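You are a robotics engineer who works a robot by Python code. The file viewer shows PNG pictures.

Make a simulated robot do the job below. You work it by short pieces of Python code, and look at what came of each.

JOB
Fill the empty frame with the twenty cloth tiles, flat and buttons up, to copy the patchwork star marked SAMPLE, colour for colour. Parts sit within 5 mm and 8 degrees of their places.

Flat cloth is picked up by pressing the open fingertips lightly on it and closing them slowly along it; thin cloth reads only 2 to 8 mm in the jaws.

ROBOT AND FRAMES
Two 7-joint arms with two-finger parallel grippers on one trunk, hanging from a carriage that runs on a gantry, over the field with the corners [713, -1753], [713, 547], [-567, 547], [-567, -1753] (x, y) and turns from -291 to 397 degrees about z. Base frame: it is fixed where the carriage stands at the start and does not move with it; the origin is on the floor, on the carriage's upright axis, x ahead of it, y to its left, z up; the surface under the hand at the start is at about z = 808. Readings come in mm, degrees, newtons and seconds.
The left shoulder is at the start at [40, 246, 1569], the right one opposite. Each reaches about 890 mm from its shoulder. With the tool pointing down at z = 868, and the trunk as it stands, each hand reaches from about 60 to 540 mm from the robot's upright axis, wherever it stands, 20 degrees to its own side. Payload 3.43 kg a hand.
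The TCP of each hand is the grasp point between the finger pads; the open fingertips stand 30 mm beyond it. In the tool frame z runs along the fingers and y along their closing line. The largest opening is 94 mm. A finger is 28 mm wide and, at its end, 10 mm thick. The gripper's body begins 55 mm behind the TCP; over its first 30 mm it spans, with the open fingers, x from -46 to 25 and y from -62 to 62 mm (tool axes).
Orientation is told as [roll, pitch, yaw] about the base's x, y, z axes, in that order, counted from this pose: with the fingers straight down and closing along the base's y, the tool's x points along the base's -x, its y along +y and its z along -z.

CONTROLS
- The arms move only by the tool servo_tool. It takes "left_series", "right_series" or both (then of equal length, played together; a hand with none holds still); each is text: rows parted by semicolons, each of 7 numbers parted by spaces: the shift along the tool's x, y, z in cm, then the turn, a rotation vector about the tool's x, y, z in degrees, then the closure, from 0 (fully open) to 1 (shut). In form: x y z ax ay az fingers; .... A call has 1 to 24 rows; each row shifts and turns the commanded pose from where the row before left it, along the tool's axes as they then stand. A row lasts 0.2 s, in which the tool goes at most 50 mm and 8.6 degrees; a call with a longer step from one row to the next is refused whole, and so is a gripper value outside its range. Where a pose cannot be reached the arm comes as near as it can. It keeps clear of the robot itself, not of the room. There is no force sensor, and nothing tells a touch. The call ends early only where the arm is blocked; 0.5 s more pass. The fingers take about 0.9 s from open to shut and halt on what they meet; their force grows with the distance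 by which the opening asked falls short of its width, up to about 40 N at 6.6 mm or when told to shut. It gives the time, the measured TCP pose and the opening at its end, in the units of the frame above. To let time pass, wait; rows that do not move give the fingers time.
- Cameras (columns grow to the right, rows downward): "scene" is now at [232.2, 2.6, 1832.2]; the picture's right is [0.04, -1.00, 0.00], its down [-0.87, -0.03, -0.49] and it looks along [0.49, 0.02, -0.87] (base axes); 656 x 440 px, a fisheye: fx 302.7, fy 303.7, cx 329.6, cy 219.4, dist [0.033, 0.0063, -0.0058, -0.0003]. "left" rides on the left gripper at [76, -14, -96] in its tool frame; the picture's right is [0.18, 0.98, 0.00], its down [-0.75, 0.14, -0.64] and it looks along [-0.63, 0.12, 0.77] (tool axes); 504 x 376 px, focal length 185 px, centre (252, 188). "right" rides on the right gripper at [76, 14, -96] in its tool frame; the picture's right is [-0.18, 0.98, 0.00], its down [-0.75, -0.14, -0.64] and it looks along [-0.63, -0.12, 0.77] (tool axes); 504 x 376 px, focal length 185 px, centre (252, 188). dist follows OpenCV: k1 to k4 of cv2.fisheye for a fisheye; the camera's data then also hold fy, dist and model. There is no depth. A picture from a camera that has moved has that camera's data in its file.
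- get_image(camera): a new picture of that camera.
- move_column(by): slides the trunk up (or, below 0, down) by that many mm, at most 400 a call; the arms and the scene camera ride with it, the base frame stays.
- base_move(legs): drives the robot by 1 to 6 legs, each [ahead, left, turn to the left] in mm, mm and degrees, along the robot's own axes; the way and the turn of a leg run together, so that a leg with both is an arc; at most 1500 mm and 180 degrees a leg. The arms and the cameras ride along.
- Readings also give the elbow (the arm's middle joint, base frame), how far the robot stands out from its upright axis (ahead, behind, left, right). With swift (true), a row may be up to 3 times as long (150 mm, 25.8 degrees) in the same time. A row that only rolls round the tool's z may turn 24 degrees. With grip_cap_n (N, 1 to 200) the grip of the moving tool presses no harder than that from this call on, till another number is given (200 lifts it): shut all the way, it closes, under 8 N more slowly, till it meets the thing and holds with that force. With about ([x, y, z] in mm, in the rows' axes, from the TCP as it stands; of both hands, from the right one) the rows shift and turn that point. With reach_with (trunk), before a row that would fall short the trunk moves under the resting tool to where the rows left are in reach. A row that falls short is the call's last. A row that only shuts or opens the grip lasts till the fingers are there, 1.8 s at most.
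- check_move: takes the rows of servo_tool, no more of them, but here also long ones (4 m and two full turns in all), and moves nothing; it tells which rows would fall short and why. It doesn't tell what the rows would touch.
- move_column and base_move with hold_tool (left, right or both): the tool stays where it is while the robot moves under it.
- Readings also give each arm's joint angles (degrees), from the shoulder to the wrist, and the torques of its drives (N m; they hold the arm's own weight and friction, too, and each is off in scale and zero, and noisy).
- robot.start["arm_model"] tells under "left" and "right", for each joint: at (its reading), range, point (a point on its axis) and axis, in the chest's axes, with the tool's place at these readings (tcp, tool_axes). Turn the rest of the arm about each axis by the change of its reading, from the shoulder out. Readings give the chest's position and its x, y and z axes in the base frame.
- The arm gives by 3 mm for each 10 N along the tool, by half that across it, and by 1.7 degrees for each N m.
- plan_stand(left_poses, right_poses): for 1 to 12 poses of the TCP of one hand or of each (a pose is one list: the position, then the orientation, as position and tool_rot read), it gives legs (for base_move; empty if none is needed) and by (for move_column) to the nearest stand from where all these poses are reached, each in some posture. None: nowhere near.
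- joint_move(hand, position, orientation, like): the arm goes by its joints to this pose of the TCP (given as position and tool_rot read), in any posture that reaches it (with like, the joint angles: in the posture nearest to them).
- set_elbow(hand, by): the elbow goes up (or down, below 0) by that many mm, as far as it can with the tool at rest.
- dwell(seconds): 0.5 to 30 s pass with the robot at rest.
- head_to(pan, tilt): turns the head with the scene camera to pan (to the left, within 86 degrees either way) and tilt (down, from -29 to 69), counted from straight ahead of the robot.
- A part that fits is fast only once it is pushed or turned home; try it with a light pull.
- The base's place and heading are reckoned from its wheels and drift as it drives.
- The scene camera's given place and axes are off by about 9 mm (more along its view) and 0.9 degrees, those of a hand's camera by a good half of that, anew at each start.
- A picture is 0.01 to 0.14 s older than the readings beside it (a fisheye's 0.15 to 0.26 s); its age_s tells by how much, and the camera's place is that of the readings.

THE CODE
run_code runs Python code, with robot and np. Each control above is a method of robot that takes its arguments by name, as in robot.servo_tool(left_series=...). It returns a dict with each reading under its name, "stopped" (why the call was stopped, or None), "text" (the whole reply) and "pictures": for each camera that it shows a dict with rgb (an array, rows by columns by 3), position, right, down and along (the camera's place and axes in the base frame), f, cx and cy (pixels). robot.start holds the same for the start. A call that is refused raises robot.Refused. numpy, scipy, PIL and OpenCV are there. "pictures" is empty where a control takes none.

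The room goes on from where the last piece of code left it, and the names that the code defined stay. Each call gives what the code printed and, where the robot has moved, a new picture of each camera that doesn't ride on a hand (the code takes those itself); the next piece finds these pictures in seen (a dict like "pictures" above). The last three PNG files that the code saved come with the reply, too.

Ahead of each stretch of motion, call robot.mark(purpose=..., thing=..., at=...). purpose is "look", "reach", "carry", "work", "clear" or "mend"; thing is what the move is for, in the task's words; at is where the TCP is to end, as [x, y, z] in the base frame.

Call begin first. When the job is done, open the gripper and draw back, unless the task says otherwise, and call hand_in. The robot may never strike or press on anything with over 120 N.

Request:
begin()

```text
The code runs in /workdir/runs/start0.
time_s: 0.0
left_position: [432.9, 266.9, 1074.9]
left_tool_rot: [0.0, 0.0, 0.0]
left_gripper_width: 94.2
left_joint angles: [0.1, 0.6, 2.1, 100.3, 3.1, -100.4, -5.1]
left_joint torques: [10.77, 0.2, -0.07, 9.35, 0.0, 0.01, -0.05]
left_elbow: [73.7, 253.9, 1232.2]
right_position: [455.3, -88.5, 1128.2]
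right_tool_rot: [0.0, -0.1, 0.0]
right_gripper_width: 94.1
right_joint angles: [9.2, -3.7, -20.1, 97.4, -1.0, -107.4, 21.4]
right_joint torques: [13.25, -5.3, 0.56, 8.81, 0.17, 0.15, 0.05]
right_elbow: [123.9, -211.0, 1239.9]
trunk travel left (down, up): [-722.0, 59.0]
robot x, y, heading: [-0.3, -0.2, 0.2]
stands out: [505.0, 94.0, 330.0, 307.0]
chest position: [0.1, 0.0, 1569.2]
chest axes: [[1.0, 0.0, 0.0], [0.0, 1.0, 0.0], [0.0, 0.0, 1.0]]
head pan, tilt: [2.1, 60.5]
at 0 s; pictures: scene
```

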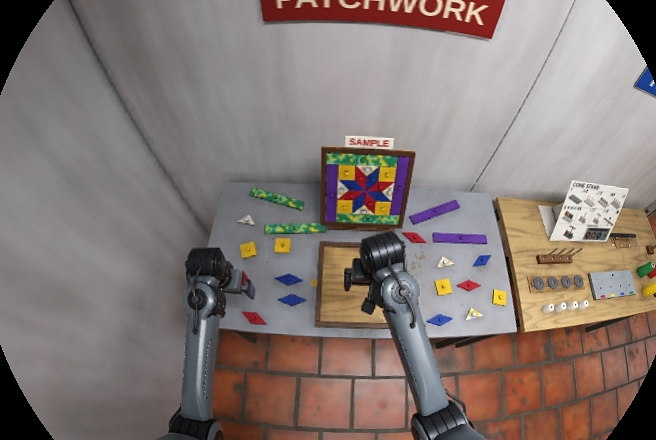

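```python
from PIL import Image
import cv2, json
print(robot.start.keys())
for k,v in robot.start.items():
    if k not in('pictures','text'): print(k, v)
P0={}
for c in ['scene','left','right']:
    r=robot.get_image(camera=c)
    p=r['pictures'][c]
    P0[c]=p
    print(c,{k:v for k,v in p.items() if k!='rgb'})
def up(a,s,name,crop=None):
    if crop: a=a[crop[1]:crop[3],crop[0]:crop[2]]
    Image.fromarray(cv2.resize(np.ascontiguousarray(a),None,fx=s,fy=s,interpolation=cv2.INTER_CUBIC)).save(name)
up(P0['scene']['rgb'],4,'s.png',(180,120,540,350))
up(P0['left']['rgb'],2.5,'l.png')
up(P0['right']['rgb'],2.5,'r.png')
```

```text
dict_keys(['stopped', 'text', 'time_s', 'left_position', 'left_tool_rot', 'left_gripper_width', 'left_joint angles', 'left_joint torques', 'left_elbow', 'right_position', 'right_tool_rot', 'right_gripper_width', 'right_joint angles', 'right_joint torques', 'right_elbow', 'trunk travel left (down, up)', 'robot x, y, heading', 'stands out', 'chest position', 'chest axes', 'head pan, tilt', 'pictures', 'arm_model'])
stopped None
time_s 0.0
left_position [432.9, 266.9, 1074.9]
left_tool_rot [0.0, 0.0, 0.0]
left_gripper_width 94.2
left_joint angles [0.1, 0.6, 2.1, 100.3, 3.1, -100.4, -5.1]
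left_joint torques [10.77, 0.2, -0.07, 9.35, 0.0, 0.01, -0.05]
left_elbow [73.7, 253.9, 1232.2]
right_position [455.3, -88.5, 1128.2]
right_tool_rot [0.0, -0.1, 0.0]
right_gripper_width 94.1
right_joint angles [9.2, -3.7, -20.1, 97.4, -1.0, -107.4, 21.4]
right_joint torques [13.25, -5.3, 0.56, 8.81, 0.17, 0.15, 0.05]
right_elbow [123.9, -211.0, 1239.9]
trunk travel left (down, up) [-722.0, 59.0]
robot x, y, heading [-0.3, -0.2, 0.2]
stands out [505.0, 94.0, 330.0, 307.0]
chest position [0.1, 0.0, 1569.2]
chest axes [[1.0, 0.0, 0.0], [0.0, 1.0, 0.0], [0.0, 0.0, 1.0]]
head pan, tilt [2.1, 60.5]
arm_model {'left': {'at': [0.07, 0.57, 2.08, 100.29, 3.12, -100.39, -5.15], 'range': [[-66.0, 170.0], [-23.0, 147.0], [-147.0, 147.0], [2.0, 144.0], [-84.0, 84.0], [-115.0, 115.0], [-172.0, 172.0]], 'point': [[40.0, 173.2, 0.0], [40.0, 246.2, 0.0], [40.1, 247.2, -101.6], [71.7, 250.7, -338.7], [355.5, 260.8, -318.5], [432.1, 267.7, -304.4], [432.1, 267.7, -359.4]], 'axis': [[0.0, -1.0, 0.0], [1.0, 0.0, 0.0013], [-0.0013, -0.0099, 1.0], [0.0363, -0.9993, -0.0098], [-0.1797, -0.0162, 0.9836], [0.0898, -0.996, 0.0], [-0.0001, 0.0, 1.0]], 'slides': [False, False, False, False, False, False, False], 'tcp': [432.1, 267.7, -494.4], 'tool_axes': [[-1.0, -0.0001, -0.0001], [-0.0001, 1.0, 0.0], [0.0001, 0.0, -1.0]]}, 'right': {'at': [9.24, -3.74, -20.06, 97.41, -1.04, -107.37, 21.39], 'range': [[-66.0, 170.0], [-23.0, 147.0], [-147.0, 147.0], [2.0, 144.0], [-84.0, 84.0], [-115.0, 115.0], [-172.0, 172.0]], 'point': [[40.0, -173.2, 0.0], [40.0, -246.2, 0.0], [56.3, -239.5, -100.1], [123.2, -213.3, -328.3], [385.2, -116.2, -273.6], [454.7, -89.0, -250.3], [454.7, -89.0, -305.3]], 'axis': [[0.0, -1.0, 0.0], [-0.987, 0.0, -0.1607], [0.1603, 0.0653, -0.9849], [0.3485, -0.9373, -0.0054], [0.2781, 0.1089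, -0.9544], [0.3646, -0.9311, 0.0], [0.0001, 0.0, -1.0]], 'slides': [False, False, False, False, False, False, False], 'tcp': [454.7, -89.0, -440.3], 'tool_axes': [[-1.0, 0.0001, -0.0001], [0.0001, 1.0, 0.0], [0.0001, 0.0, -1.0]]}}
scene {'position': array([ 232.2,    2.6, 1832.2]), 'right': array([ 0.0358, -0.9994,  0.    ]), 'down': array([-0.8701, -0.0312, -0.492 ]), 'along': array([ 0.4917,  0.0176, -0.8706]), 'f': 302.7, 'cx': 329.6, 'cy': 219.4, 'fy': 303.7, 'dist': array([ 0.033 ,  0.0063, -0.0058, -0.0003]), 'model': 'fisheye', 'age_s': 0.212}
left {'position': array([ 356.7,  254.7, 1171.1]), 'right': array([-0.1843,  0.9829,  0.0016]), 'down': array([0.7539, 0.1403, 0.6419]), 'along': array([ 0.6306,  0.1195, -0.7669]), 'f': 185.0, 'cx': 252.0, 'cy': 188.0, 'age_s': 0.091}
right {'position': array([ 377.9,  -76. , 1225.6]), 'right': array([1.838e-01, 9.830e-01, 4.000e-04]), 'down': array([ 0.7538, -0.1412,  0.6417]), 'along': array([ 0.6309, -0.1177, -0.7669]), 'f': 185.0, 'cx': 252.0, 'cy': 188.0, 'age_s': 0.09}
at 0 s; pictures: s.png, l.png, r.png
```

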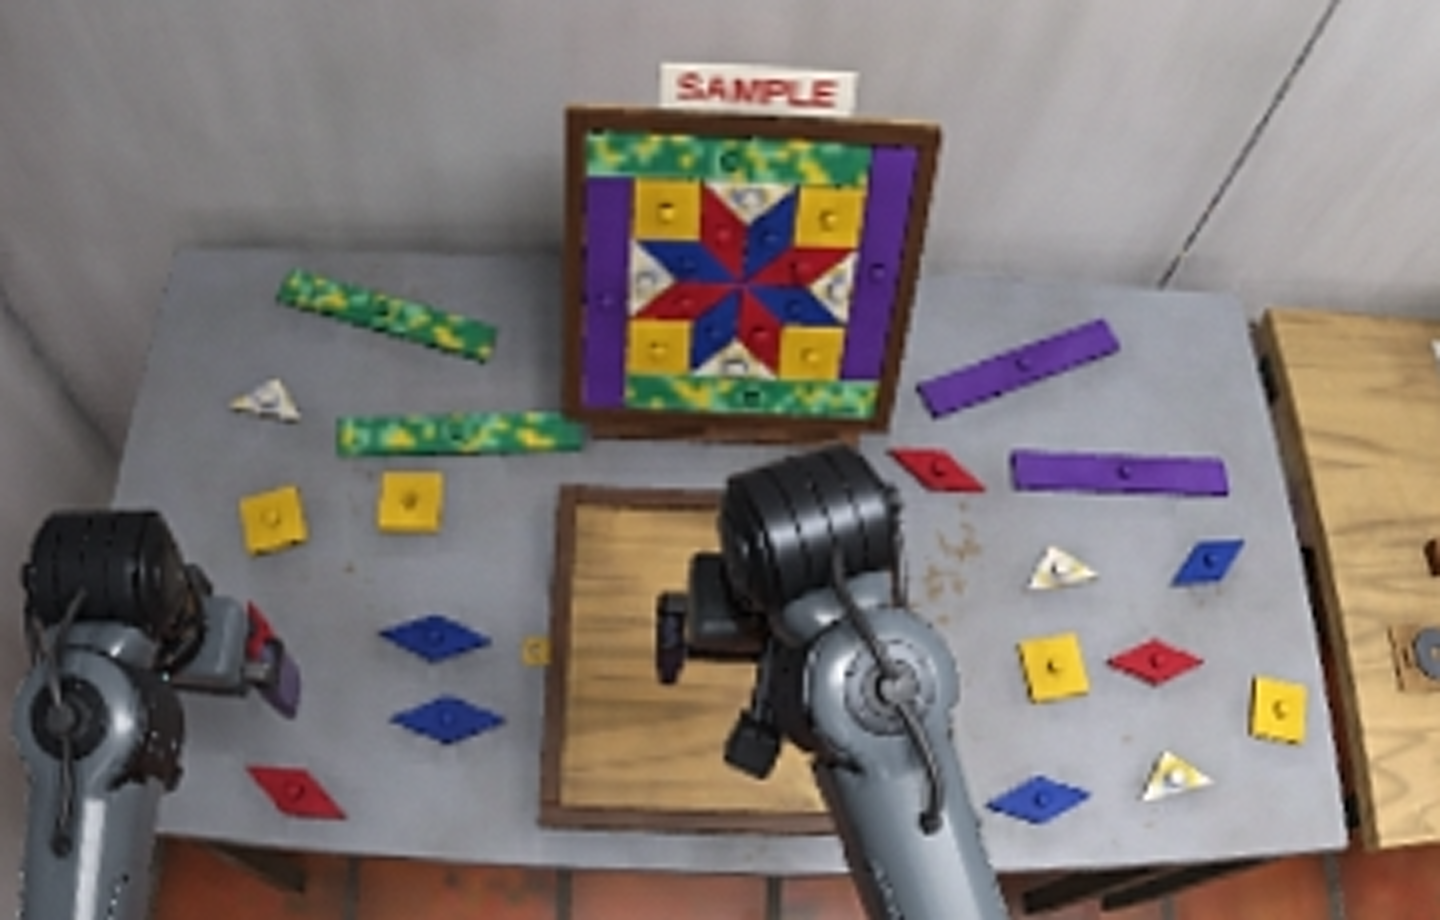

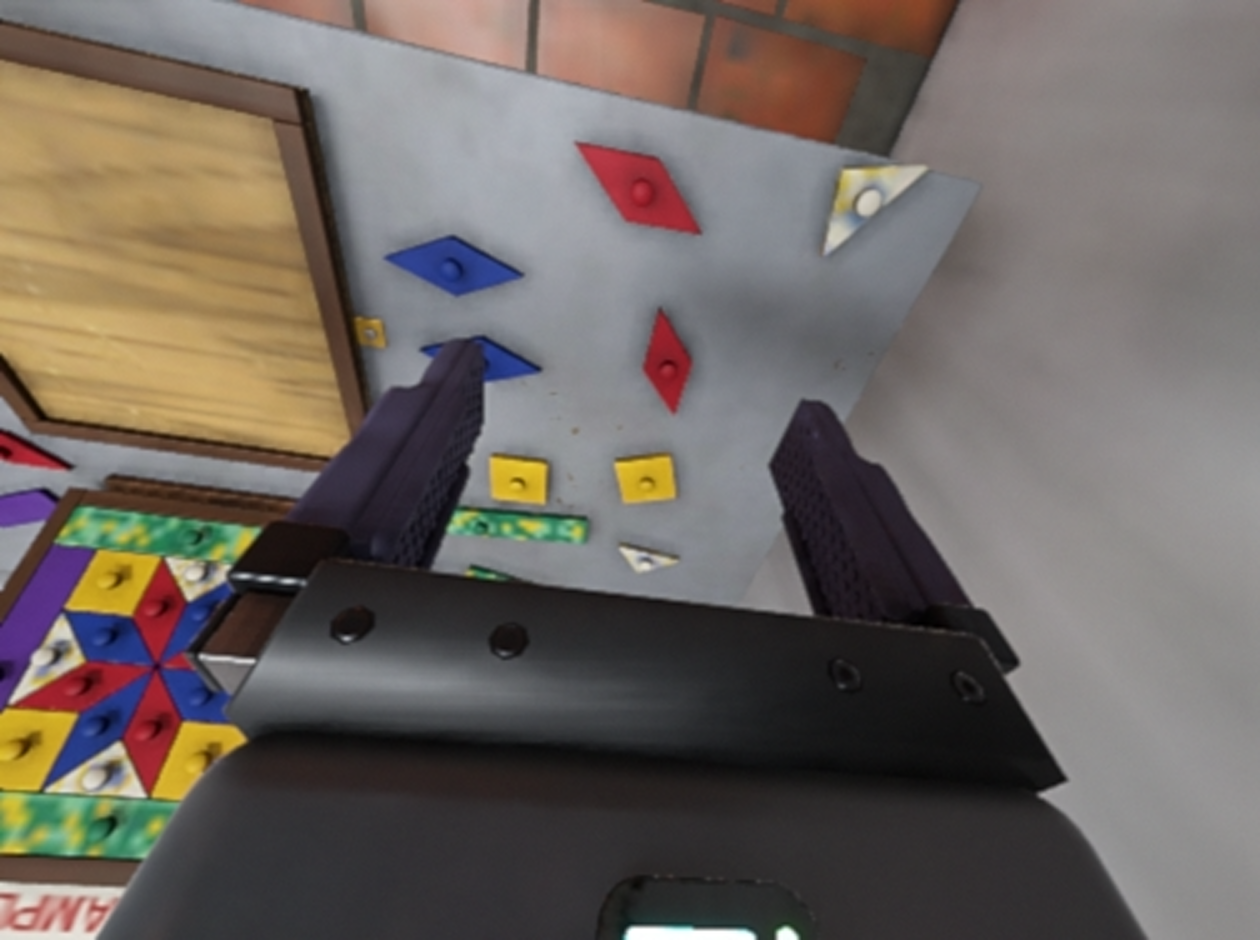

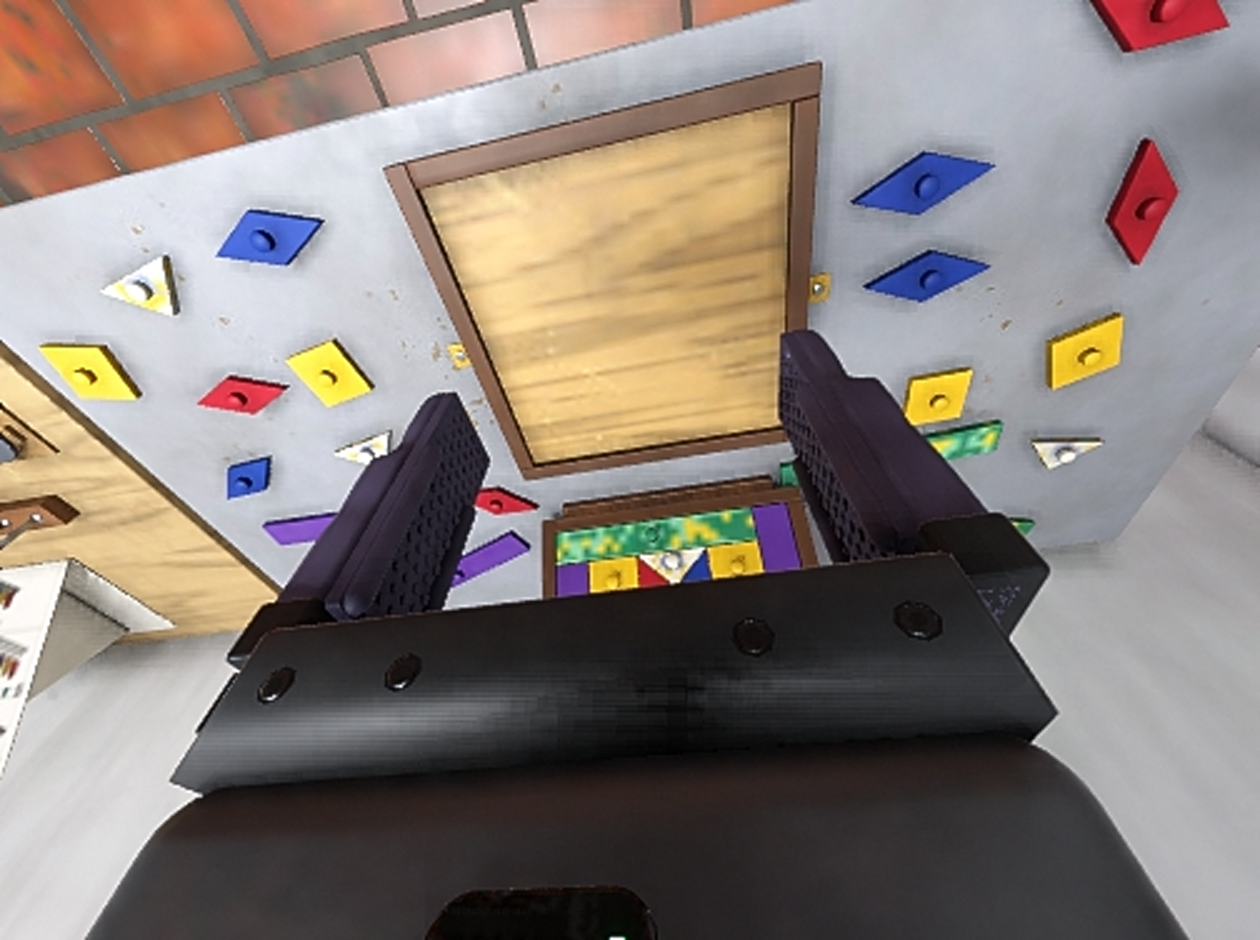

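```python
from scipy.spatial.transform import Rotation as Rot
from scipy.optimize import least_squares
def proj(p,X):
    X=np.asarray(X,float); d=X-p['position']
    x=d@p['right']; y=d@p['down']; z=d@p['along']
    if p.get('model')=='fisheye':
        r=np.hypot(x,y); th=np.arctan2(r,z); k=p['dist']
        td=th*(1+k[0]*th**2+k[1]*th**4+k[2]*th**6+k[3]*th**8)
        s=td/np.maximum(r,1e-9)
        return np.stack([p['cx']+p['f']*x*s,p['cy']+p['fy']*y*s],-1)
    z=np.where(z>1,z,1e-3)
    return np.stack([p['cx']+p['f']*x/z,p['cy']+p['f']*y/z],-1)
def ray(p,uv):
    uv=np.asarray(uv,float)
    if p.get('model')=='fisheye':
        a=(uv[...,0]-p['cx'])/p['f']; b=(uv[...,1]-p['cy'])/p['fy']; td=np.hypot(a,b); th=td.copy(); k=p['dist']
        for _ in range(20): th=td/(1+k[0]*th**2+k[1]*th**4+k[2]*th**6+k[3]*th**8)
        s=np.sin(th)/np.maximum(td,1e-9); x,y,z=a*s,b*s,np.cos(th)
    else:
        x=(uv[...,0]-p['cx'])/p['f']; y=(uv[...,1]-p['cy'])/p['f']; z=np.ones_like(x)
    d=x[...,None]*p['right']+y[...,None]*p['down']+z[...,None]*p['along']
    return d/np.linalg.norm(d,axis=-1,keepdims=True)
def bp(p,uv,z):
    d=ray(p,uv); t=(z-p['position'][2])/d[...,2]
    return p['position']+t[...,None]*d
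def ortho(p,x0,x1,y0,y1,z,s,grid=50):
    # picture up = +x, picture right = -y
    xs=x1-(np.arange(int((x1-x0)*s))+.5)/s; ys=y1-(np.arange(int((y1-y0)*s))+.5)/s
    X=np.stack(np.broadcast_arrays(xs[:,None],ys[None,:],z+0*xs[:,None]),-1)
    uv=proj(p,X).astype(np.float32)
    im=cv2.remap(np.ascontiguousarray(p['rgb']),uv[...,0],uv[...,1],cv2.INTER_CUBIC)
    if grid:
        for x in range(int(np.ceil(x0/grid)*grid),int(x1),grid):
            r=int((x1-x)*s); cv2.line(im,(0,r),(8,r),(255,255,255),1); cv2.putText(im,str(x),(10,r+4),0,0.4,(255,255,255),1)
            for y in range(int(np.ceil(y0/grid)*grid),int(y1),grid):
                cv2.circle(im,(int((y1-y)*s),r),1,(0,0,0),-1)
        for y in range(int(np.ceil(y0/grid)*grid),int(y1),grid):
            c=int((y1-y)*s); cv2.line(im,(c,0),(c,8),(255,255,255),1); cv2.putText(im,str(y),(c-14,20),0,0.4,(255,255,255),1)
    return im
for c in P0:
    Image.fromarray(ortho(P0[c],300,1050,-750,500,812,1.2)).save(c+'_o.png')
```

```text
at 0 s; pictures: scene_o.png, left_o.png, right_o.png
```

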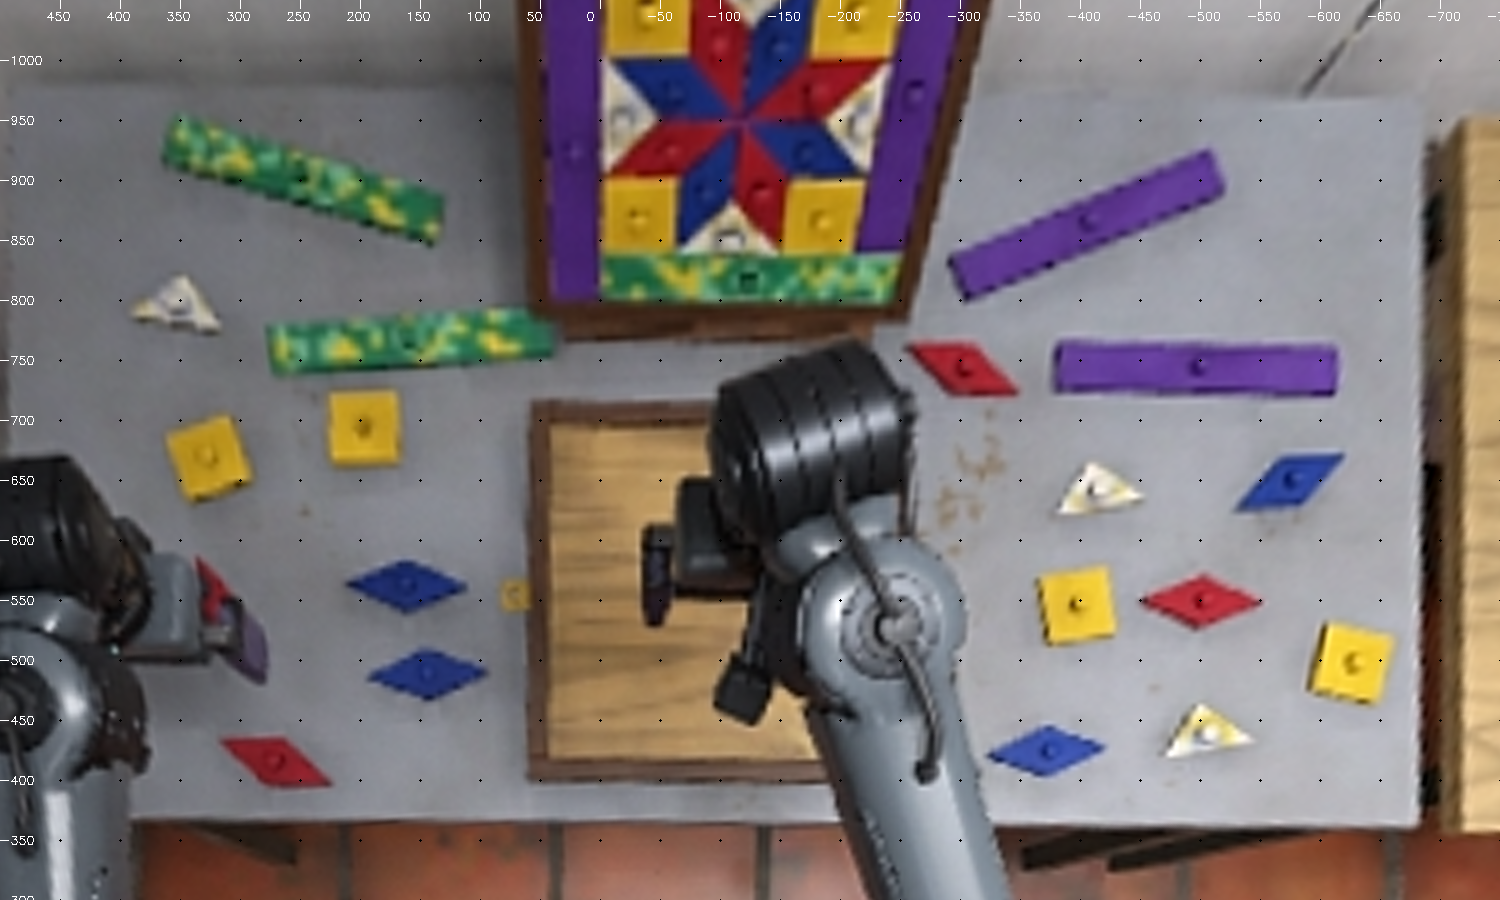

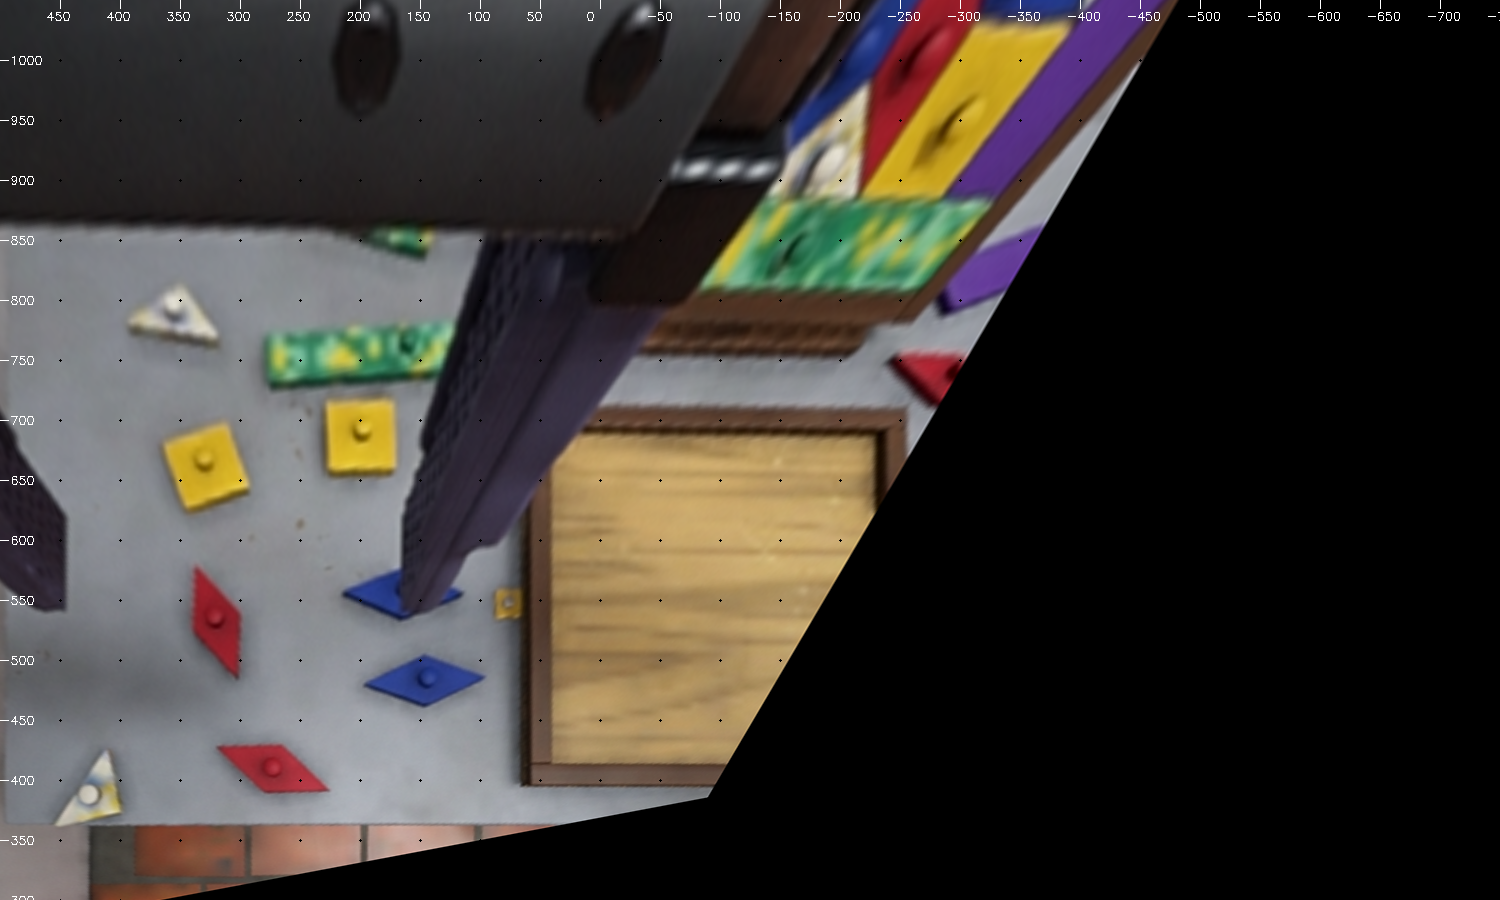

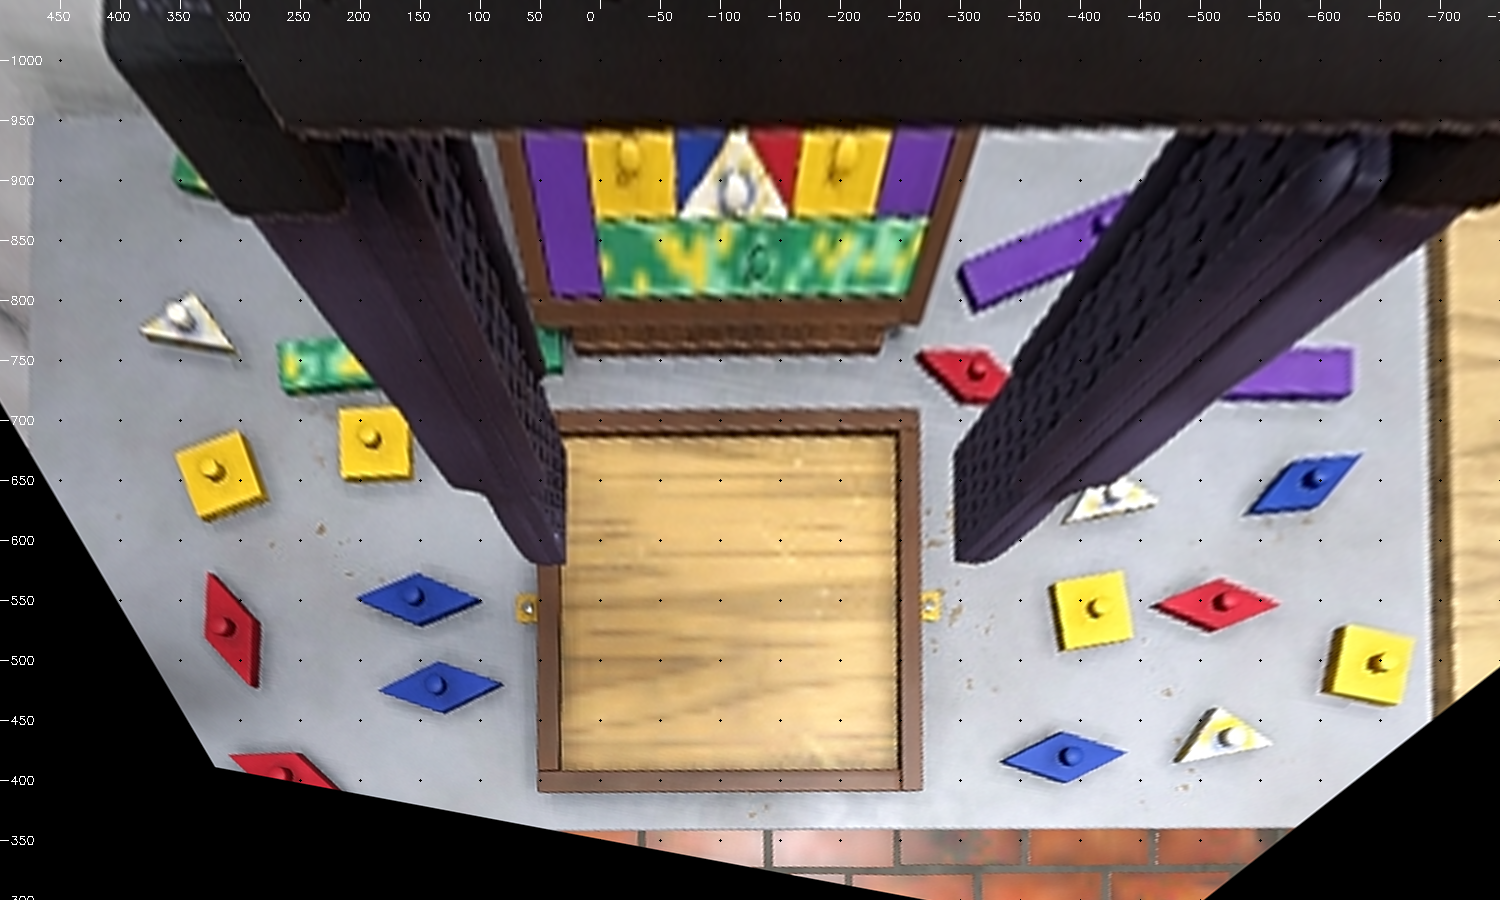

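```python
ps=P0['scene']
# sample inner corners (scene px) TL,TR,BR,BL
cs=np.array([[588,131],[918,148],[873,419],[581,407]])/4+np.array([180,120])-0.375
def samp_res(q):
    c=q[:3]; R=Rot.from_euler('yz',q[3:5],degrees=True).as_matrix()
    L=np.array([[1,1,0],[1,-1,0],[-1,-1,0],[-1,1,0]])*139.
    return (proj(ps,c+L@R.T)-cs).ravel()
s=least_squares(samp_res,[880,-100,920,-40,0]); print(s.x,s.fun)
q=s.x; R=Rot.from_euler('yz',q[3:5],degrees=True).as_matrix()
g=np.linspace(170,-170,900)
X=q[:3]+g[:,None,None]*R[:,0]+g[None,:,None]*R[:,1]
uv=proj(ps,X).astype(np.float32)
Image.fromarray(cv2.remap(ps['rgb'],uv[...,0],uv[...,1],cv2.INTER_CUBIC)).save('a.png')
up(P0['left']['rgb'],6,'l.png',(140,45,385,180))
up(P0['left']['rgb'],6,'l2.png',(0,170,160,376))
```

```text
[ 8.48078716e+02 -1.00555221e+02  9.55450790e+02 -6.39123333e+01
 -7.86018577e-01] [-0.24171756 -0.09913937 -0.01162911  0.06766649 -0.02513712  0.08228997
  0.3104118  -0.04601776]
at 0 s; pictures: a.png, l.png, l2.png
```

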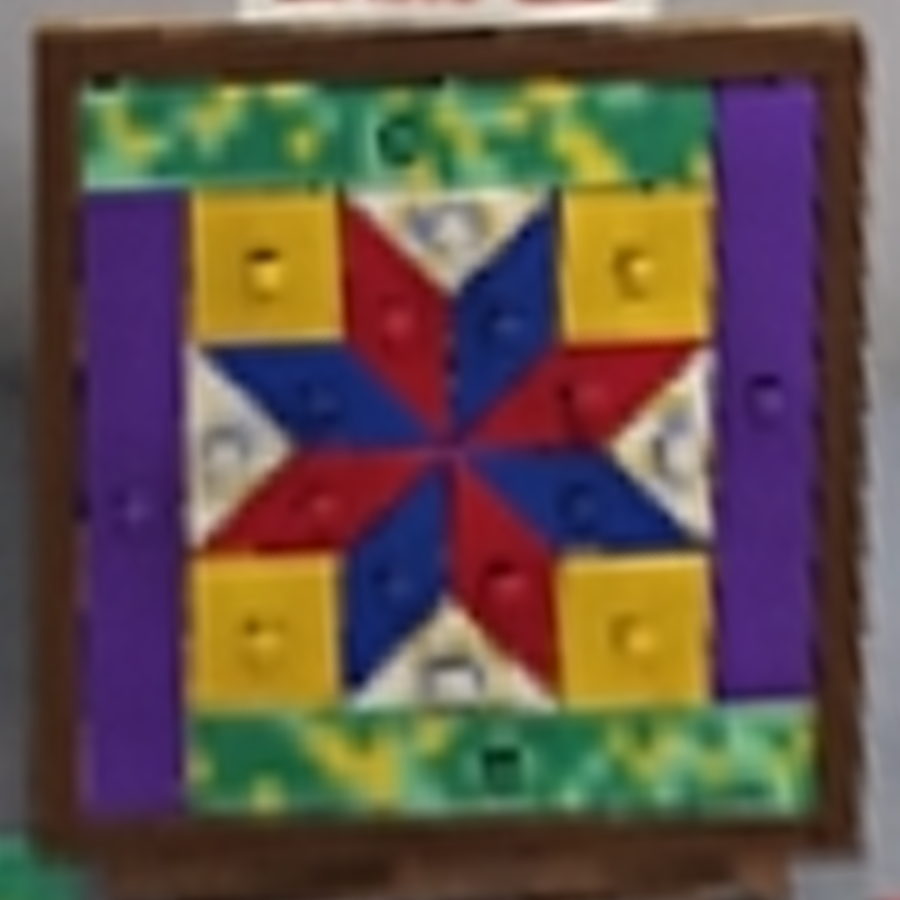

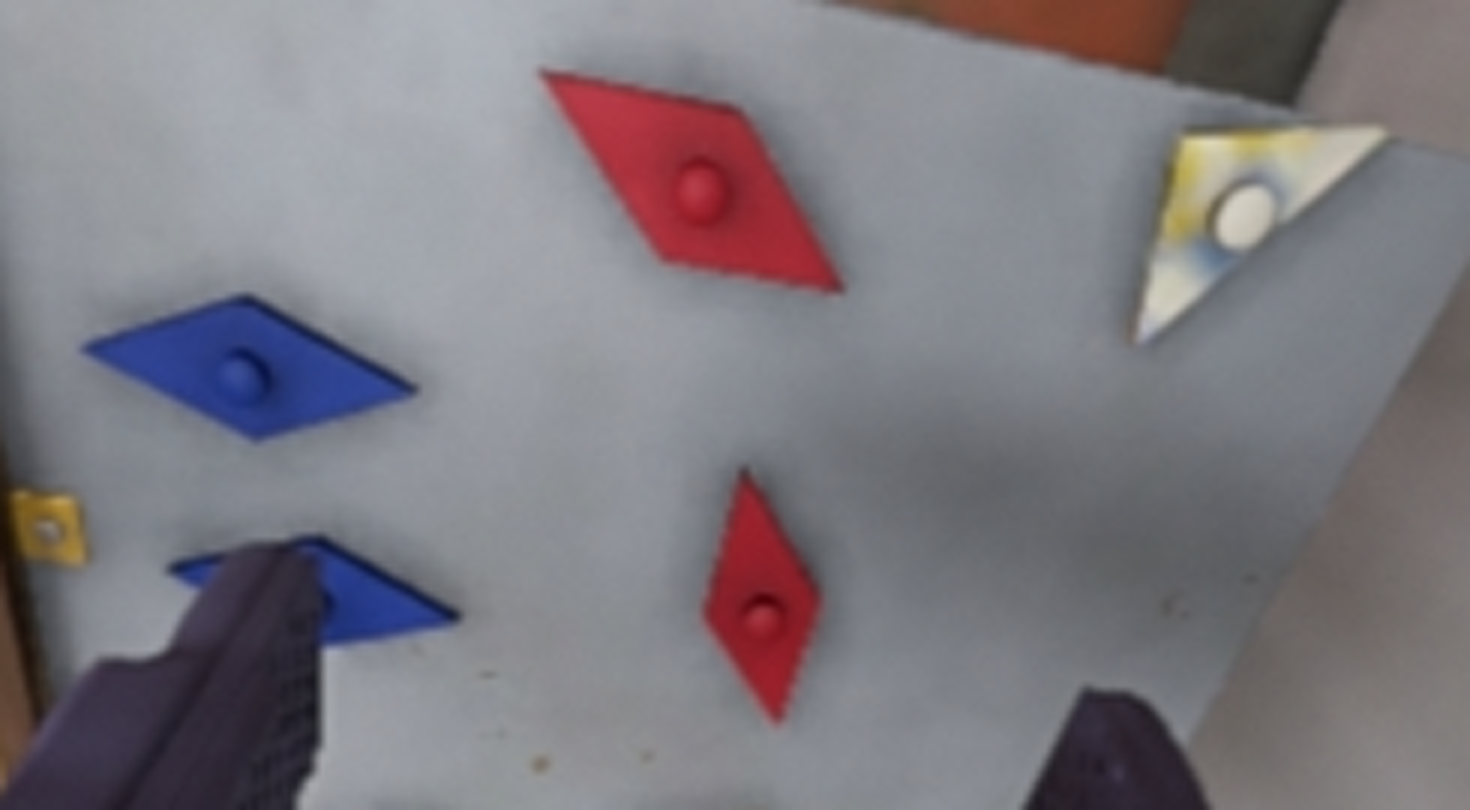

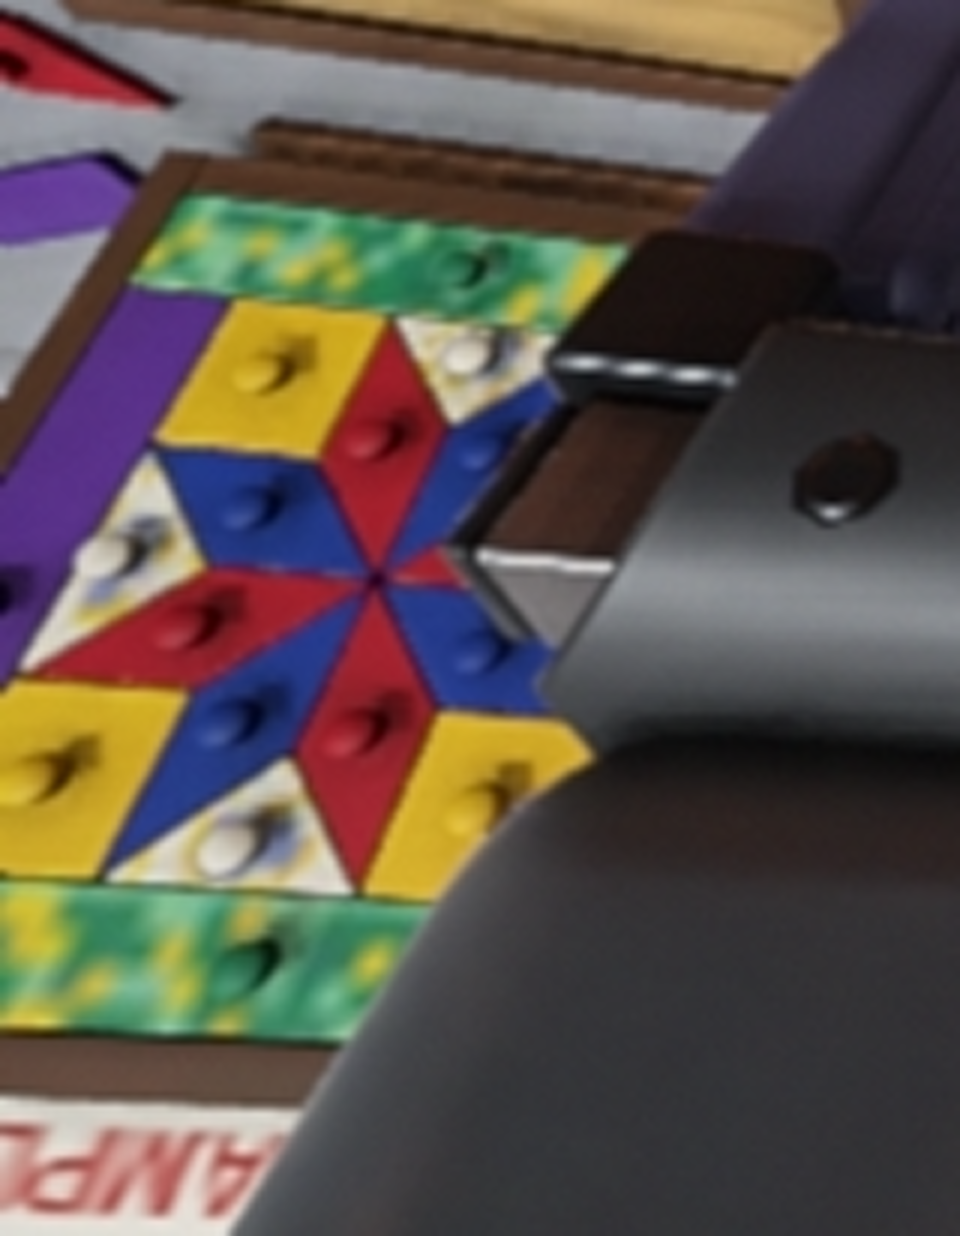

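```python
pl=P0['left']
print('left wall floor',bp(pl,np.array([[890,155],[958,0]])/2.5,0))
print('back wall / table', bp(ps,np.array([[222,182],[490,193]]),808))
AM=robot.start['arm_model']
def fk(h,q,full=False):
    m=AM[h]; R=np.eye(3); t=np.zeros(3); pts=[]
    for i in range(7):
        a=np.array(m['axis'][i]); a=a/np.linalg.norm(a); p=np.array(m['point'][i])
        pts.append(R@p+t)
        Ri=Rot.from_rotvec(a*np.radians(q[i]-m['at'][i])).as_matrix()
        t=R@(p-Ri@p)+t; R=R@Ri
    P=R@np.array(m['tcp'])+t; RR=R@np.array(m['tool_axes']).T
    return (P,RR,np.array(pts)) if full else (P,RR)
R0=np.diag([-1.,1,-1])
def Rtool(rpy): return Rot.from_euler('xyz',rpy,degrees=True).as_matrix()@R0
def ik(h,pos,yaw,chest):
    m=AM[h]; rg=np.array(m['range']); Rt=Rtool([0,0,yaw]); pos=np.array(pos)-chest
    q0=np.array([20,20,0,80,0,-80,0.])
    def f(q):
        P,R=fk(h,q)
        return np.r_[P-pos,Rot.from_matrix(R.T@Rt).as_rotvec()*200,0.01*(q-q0)]
    s=least_squares(f,q0,bounds=(rg[:,0]+5,rg[:,1]-5))
    return s.x,np.linalg.norm(s.fun[:6]),fk(h,s.x,True)[2][3]+chest
L=[([900,247,845],-16),([900,247,900],-16),([388,425,845],30),([388,425,900],30),([430,-127,900],0),([670,-87,900],-30),([635,-107,900],-30),([412,272,900],0)]
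Rr=[([863,-405,845],23),([863,-405,900],23),([497,-626,900],0),([530,12,900],90),([570,-226,900],90),([465,-107,900],20),([423,-372,900],0)]
for ch in ([260,-107,1320],[280,-107,1360]):
    print(ch)
    for h,LL in(('left',L),('right',Rr)):
        for pos,yaw in LL:
            q,e,el=ik(h,pos,yaw,np.array(ch,float)); print(h,pos,yaw,q.round(),round(e,1),el.round())
print(robot.plan_stand(left_poses=[p+[0,0,y] for p,y in L],right_poses=[p+[0,0,y] for p,y in Rr]))
```

```text
left wall floor [[369.86576316 815.81962797   0.        ]
 [136.83795945 811.30410526   0.        ]]
back wall / table [[ 981.1295513   500.79996739  808.        ]
 [ 972.44273278 -693.28481811  808.        ]]
[260, -107, 1320]
left [900, 247, 845] -16 [ 42.   8.   8.  43. -11. -86. -16.] 0.0 [ 548.  192. 1093.]
left [900, 247, 900] -16 [ 41.   7.  10.  54. -11. -95. -17.] 0.0 [ 544.  186. 1087.]
left [388, 425, 845] 30 [  -7.  -14.   69.  118.    6. -103.  -46.] 0.0 [272.  85. 985.]
left [388, 425, 900] 30 [  -4.  -14.   72.  126.    0. -110.  -43.] 5.9 [284.  88. 984.]
left [430, -127, 900] 0 [  -7.   13.  -63.  126.   -0. -110.   64.] 5.6 [275. 190. 985.]
left [670, -87, 900] -30 [   8.   -5.  -31.  102.   -0. -110.    1.] 2.9 [371.  96. 990.]
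left [635, -107, 900] -30 [   5.   -3.  -36.  106.   -0. -110.    6.] 5.0 [352. 101. 986.]
left [412, 272, 900] 0 [ -44.   23.    4.  139.   79. -110.  -65.] 5.3 [ 107.  272. 1074.]
right [863, -405, 845] 23 [ 32.   3.   7.  61. -13. -93. -18.] 0.0 [ 503. -376. 1048.]
right [863, -405, 900] 23 [  32.    2.    8.   69.  -11. -102.  -20.] 0.0 [ 506. -370. 1049.]
right [497, -626, 900] 0 [  -5.   -7.   54.  120.   -0. -110.  -54.] 7.8 [ 290. -339.  980.]
right [530, 12, 900] 90 [   4.   -7.  -57.  102.   -0. -110.  -32.] 3.2 [ 343. -285.  989.]
right [570, -226, 900] 90 [ -13.    6.  -24.  126.   -0. -110.  -65.] 5.8 [ 251. -376.  984.]
right [465, -107, 900] 20 [  -8.   12.  -55.  126.   -0. -110.   36.] 5.7 [ 268. -400.  984.]
right [423, -372, 900] 0 [ -26.   43.  -38.  139.   79. -106.  -25.] 29.4 [ 209. -571. 1075.]
[280, -107, 1360]
left [900, 247, 845] -16 [ 38.   8.   8.  43. -11. -82. -16.] 0.0 [ 553.  192. 1117.]
left [900, 247, 900] -16 [ 37.   7.  10.  55. -11. -92. -17.] 0.0 [ 544.  186. 1109.]
left [388, 425, 845] 30 [ -4. -16.  76. 113.  -1. -96. -46.] 0.0 [ 305.   72. 1027.]
left [388, 425, 900] 30 [  -7.  -15.   72.  121.    8. -105.  -50.] 0.0 [ 289.   83. 1026.]
left [430, -127, 900] 0 [  -5.   16.  -69.  122.    4. -105.   66.] 0.0 [ 302.  206. 1027.]
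left [670, -87, 900] -30 [   4.   -3.  -32.  100.   -3. -105.    4.] 0.0 [ 369.  104. 1025.]
left [635, -107, 900] -30 [   1.   -2.  -37.  104.   -2. -106.    9.] 0.0 [ 353.  111. 1023.]
left [412, 272, 900] 0 [-38. -18.  27. 137.  35. -97. -67.] 0.0 [ 141.   48. 1085.]
right [863, -405, 845] 23 [ 28.   4.   6.  60. -14. -88. -17.] 0.0 [ 506. -378. 1076.]
right [863, -405, 900] 23 [ 27.   2.   8.  70. -12. -98. -19.] 0.0 [ 504. -371. 1074.]
right [497, -626, 900] 0 [  -5.   -9.   58.  116.   -3. -106.  -56.] 0.0 [ 308. -324. 1021.]
right [530, 12, 900] 90 [  -1.   -8.  -53.   99.  -21. -106.  -17.] 0.0 [ 334. -282. 1028.]
right [570, -226, 900] 90 [ -19.    1.  -17.  123.  -20. -105.  -54.] 0.0 [ 238. -347. 1030.]
right [465, -107, 900] 20 [  -9.   15.  -58.  122.   -0. -105.   40.] 0.0 [ 283. -414. 1027.]
right [423, -372, 900] 0 [-39.  32. -31. 139.  79. -92. -36.] 4.5 [ 156. -520. 1113.]
{'stopped': None, 'text': 'legs: [[525.0, 0.0, 0.0]]\nby: -100.0', 'legs': [[525.0, 0.0, 0.0]], 'by': -100.0, 'pictures': {}}
at 0 s; pictures: scene
```

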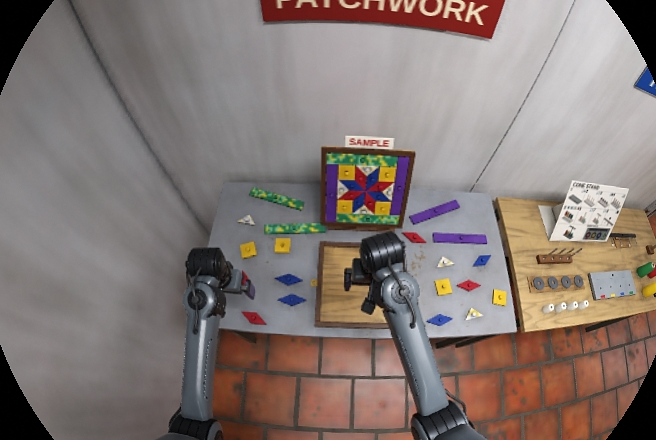

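```python
LOG=[]
def snap(cam,tag,held=None):
    r=robot.get_image(camera=cam); p=r['pictures'][cam]
    e=dict(cam=cam,tag=tag,pic=p,r={k:v for k,v in r.items() if k not in('pictures','text')},stand=STAND,held=held,idx=len(LOG))
    LOG.append(e); return e
STAND=0
for c in ['left','right','scene']: e=snap(c,'start')
print(e['r'])
robot.mark(purpose='reach',thing='green border strip',at=[703,160,1075])
r=robot.base_move(legs=[[270,-107,0]])
print(r['text'])
STAND=1
for c in ['left','right','scene']: e=snap(c,'stand')
up(LOG[-3]['pic']['rgb'],2.5,'l.png'); up(LOG[-2]['pic']['rgb'],2.5,'r.png')
```

```text
{'stopped': None, 'taken': ''}
time_s: 2.3
left_position: [709.2, 152.2, 1074.8]
left_tool_rot: [0.0, 0.1, -0.5]
left_gripper_width: 94.2
left_joint angles: [0.1, 0.6, 2.1, 100.3, 3.1, -100.4, -5.2]
left_joint torques: [10.84, -0.15, -0.17, 9.41, -0.01, 0.04, -0.05]
left_elbow: [347.9, 137.1, 1229.0]
right_position: [727.7, -205.4, 1129.6]
right_tool_rot: [-0.1, 0.0, -0.5]
right_gripper_width: 94.1
right_joint angles: [9.2, -3.7, -20.1, 97.4, -1.0, -107.4, 21.4]
right_joint torques: [13.55, -5.0, 0.64, 8.92, 0.18, 0.16, 0.02]
right_elbow: [394.5, -327.8, 1238.3]
trunk travel left (down, up): [-722.0, 59.0]
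robot x, y, heading: [277.2, -114.9, -0.4]
stands out: [505.0, 94.0, 330.0, 307.0]
chest position: [275.1, -112.2, 1569.3]
chest axes: [[1.0, -0.0086, 0.0001], [0.0086, 1.0, -0.0001], [-0.0001, 0.0001, 1.0]]
head pan, tilt: [2.1, 60.5]
at 2 s; pictures: scene, l.png, r.png
```

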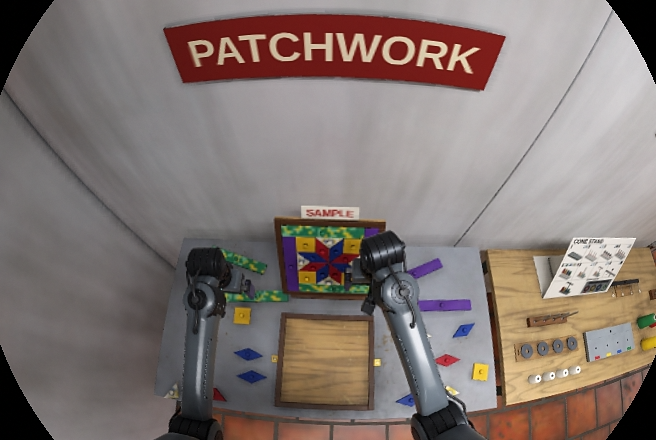

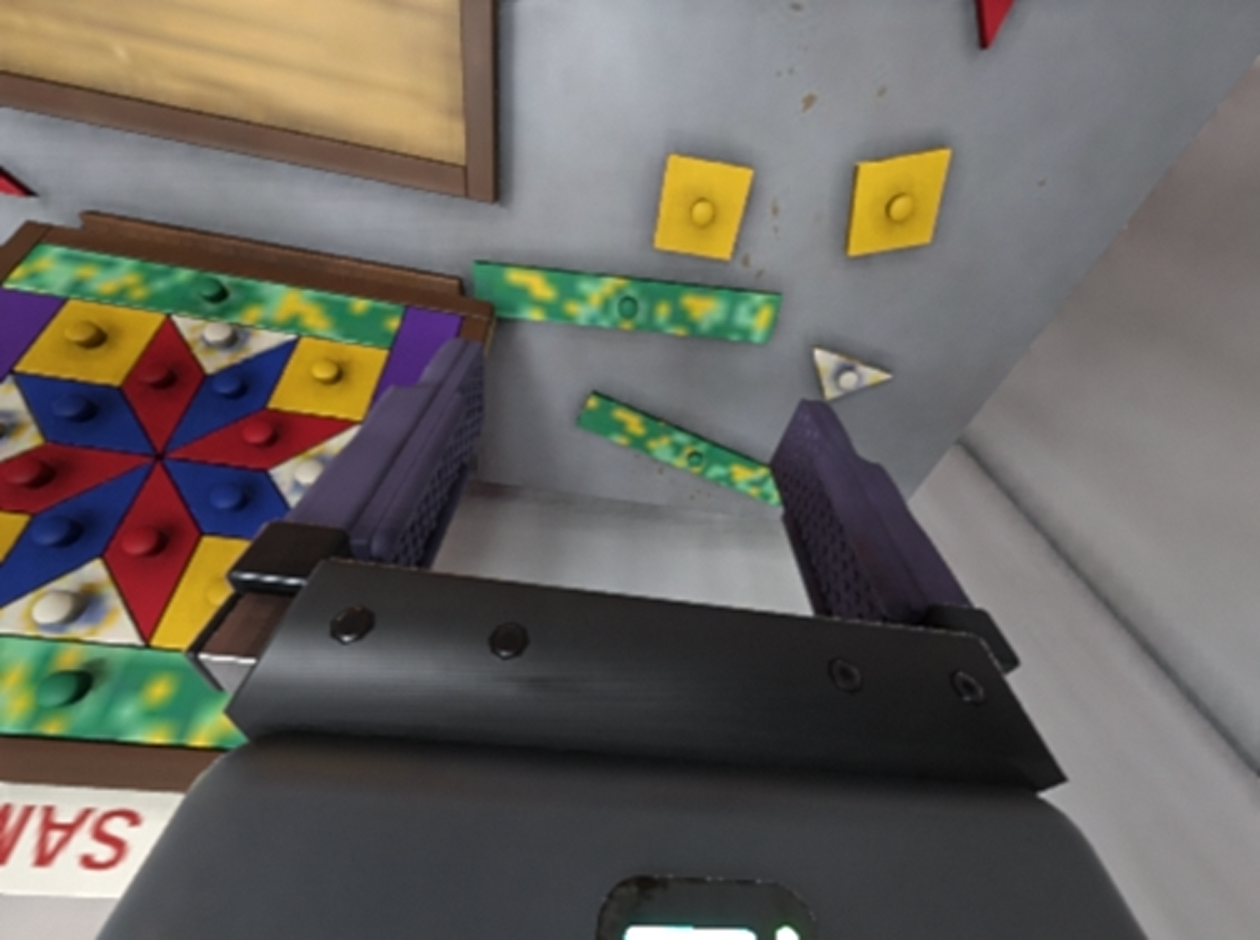

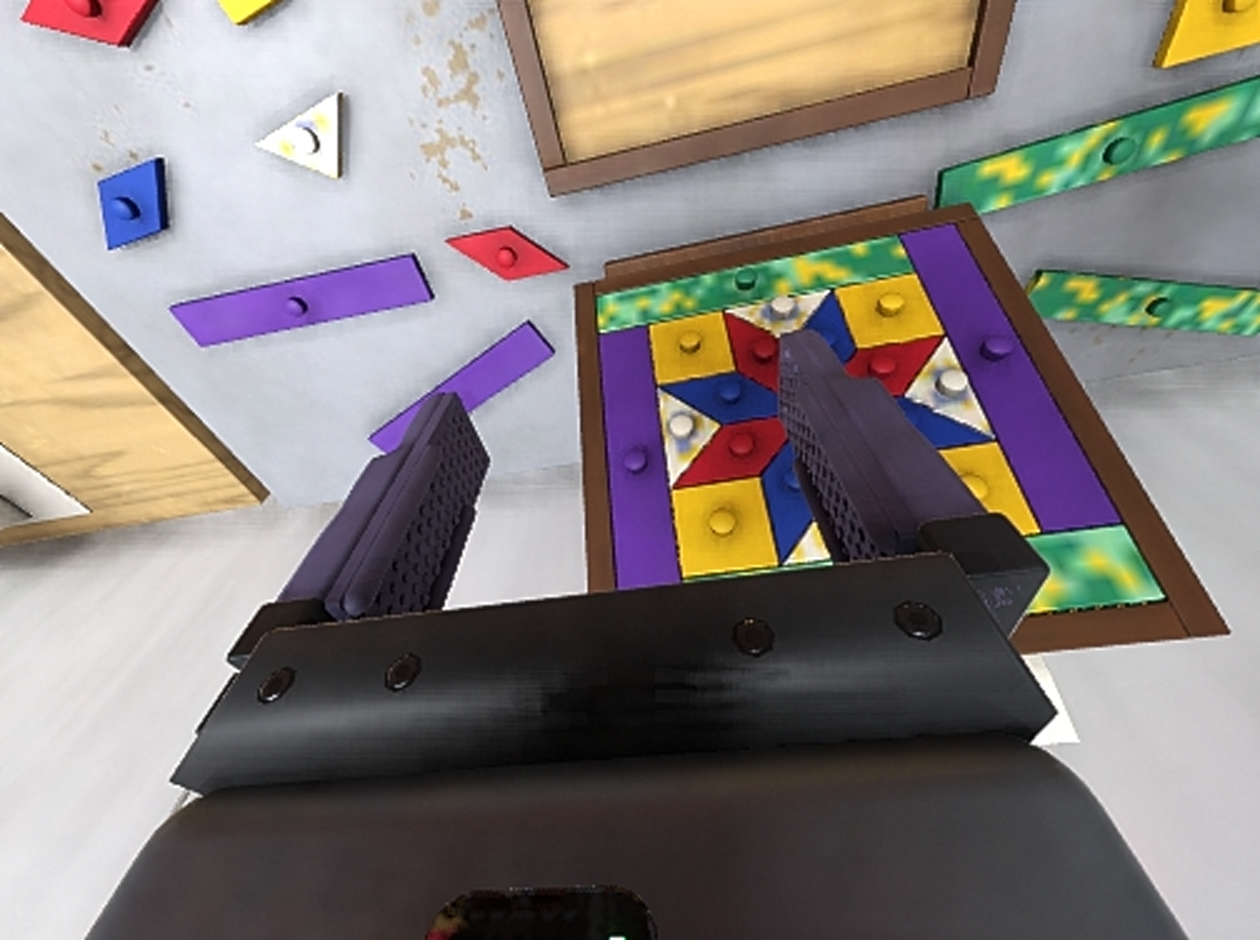

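```python
LAST=r
for e in LOG[3:6]:
    print({k:v for k,v in e['pic'].items() if k!='rgb'})
Image.fromarray(ortho(LOG[3]['pic'],600,1000,-100,450,812,2.4)).save('l.png')
Image.fromarray(ortho(LOG[4]['pic'],600,1000,-680,-130,812,2.4)).save('r.png')
Image.fromarray(ortho(LOG[5]['pic'],300,1050,-750,500,812,1.2)).save('s.png')
print(fk('left',r['left_joint angles'])[0]@np.array(r['chest axes'])+r['chest position'])
print(fk('right',r['right_joint angles'])[0]@np.array(r['chest axes'])+r['chest position'])
```

```text
{'position': array([ 632.4,  138. , 1172.3]), 'right': array([-1.758e-01,  9.845e-01,  1.000e-04]), 'down': array([0.7548, 0.1347, 0.642 ]), 'along': array([ 0.6319,  0.1129, -0.7667]), 'f': 185.0, 'cx': 252.0, 'cy': 188.0, 'age_s': 0.067}
{'position': array([ 651.1, -190.8, 1225. ]), 'right': array([ 1.917e-01,  9.814e-01, -3.000e-04]), 'down': array([ 0.7524, -0.1467,  0.6422]), 'along': array([ 0.6302, -0.1233, -0.7666]), 'f': 185.0, 'cx': 252.0, 'cy': 188.0, 'age_s': 0.066}
{'position': array([ 506.5, -111.7, 1832.2]), 'right': array([ 2.720e-02, -9.996e-01,  1.000e-04]), 'down': array([-0.8702, -0.0237, -0.492 ]), 'along': array([ 0.4919,  0.0133, -0.8706]), 'f': 302.7, 'cx': 329.6, 'cy': 219.4, 'fy': 303.7, 'dist': array([ 0.033 ,  0.0063, -0.0058, -0.0003]), 'model': 'fisheye', 'age_s': 0.188}
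[ 709.80334737  152.11028367 1075.19748882]
[ 728.59356544 -205.32121257 1128.59628749]
at 2 s; pictures: l.png, r.png, s.png
```

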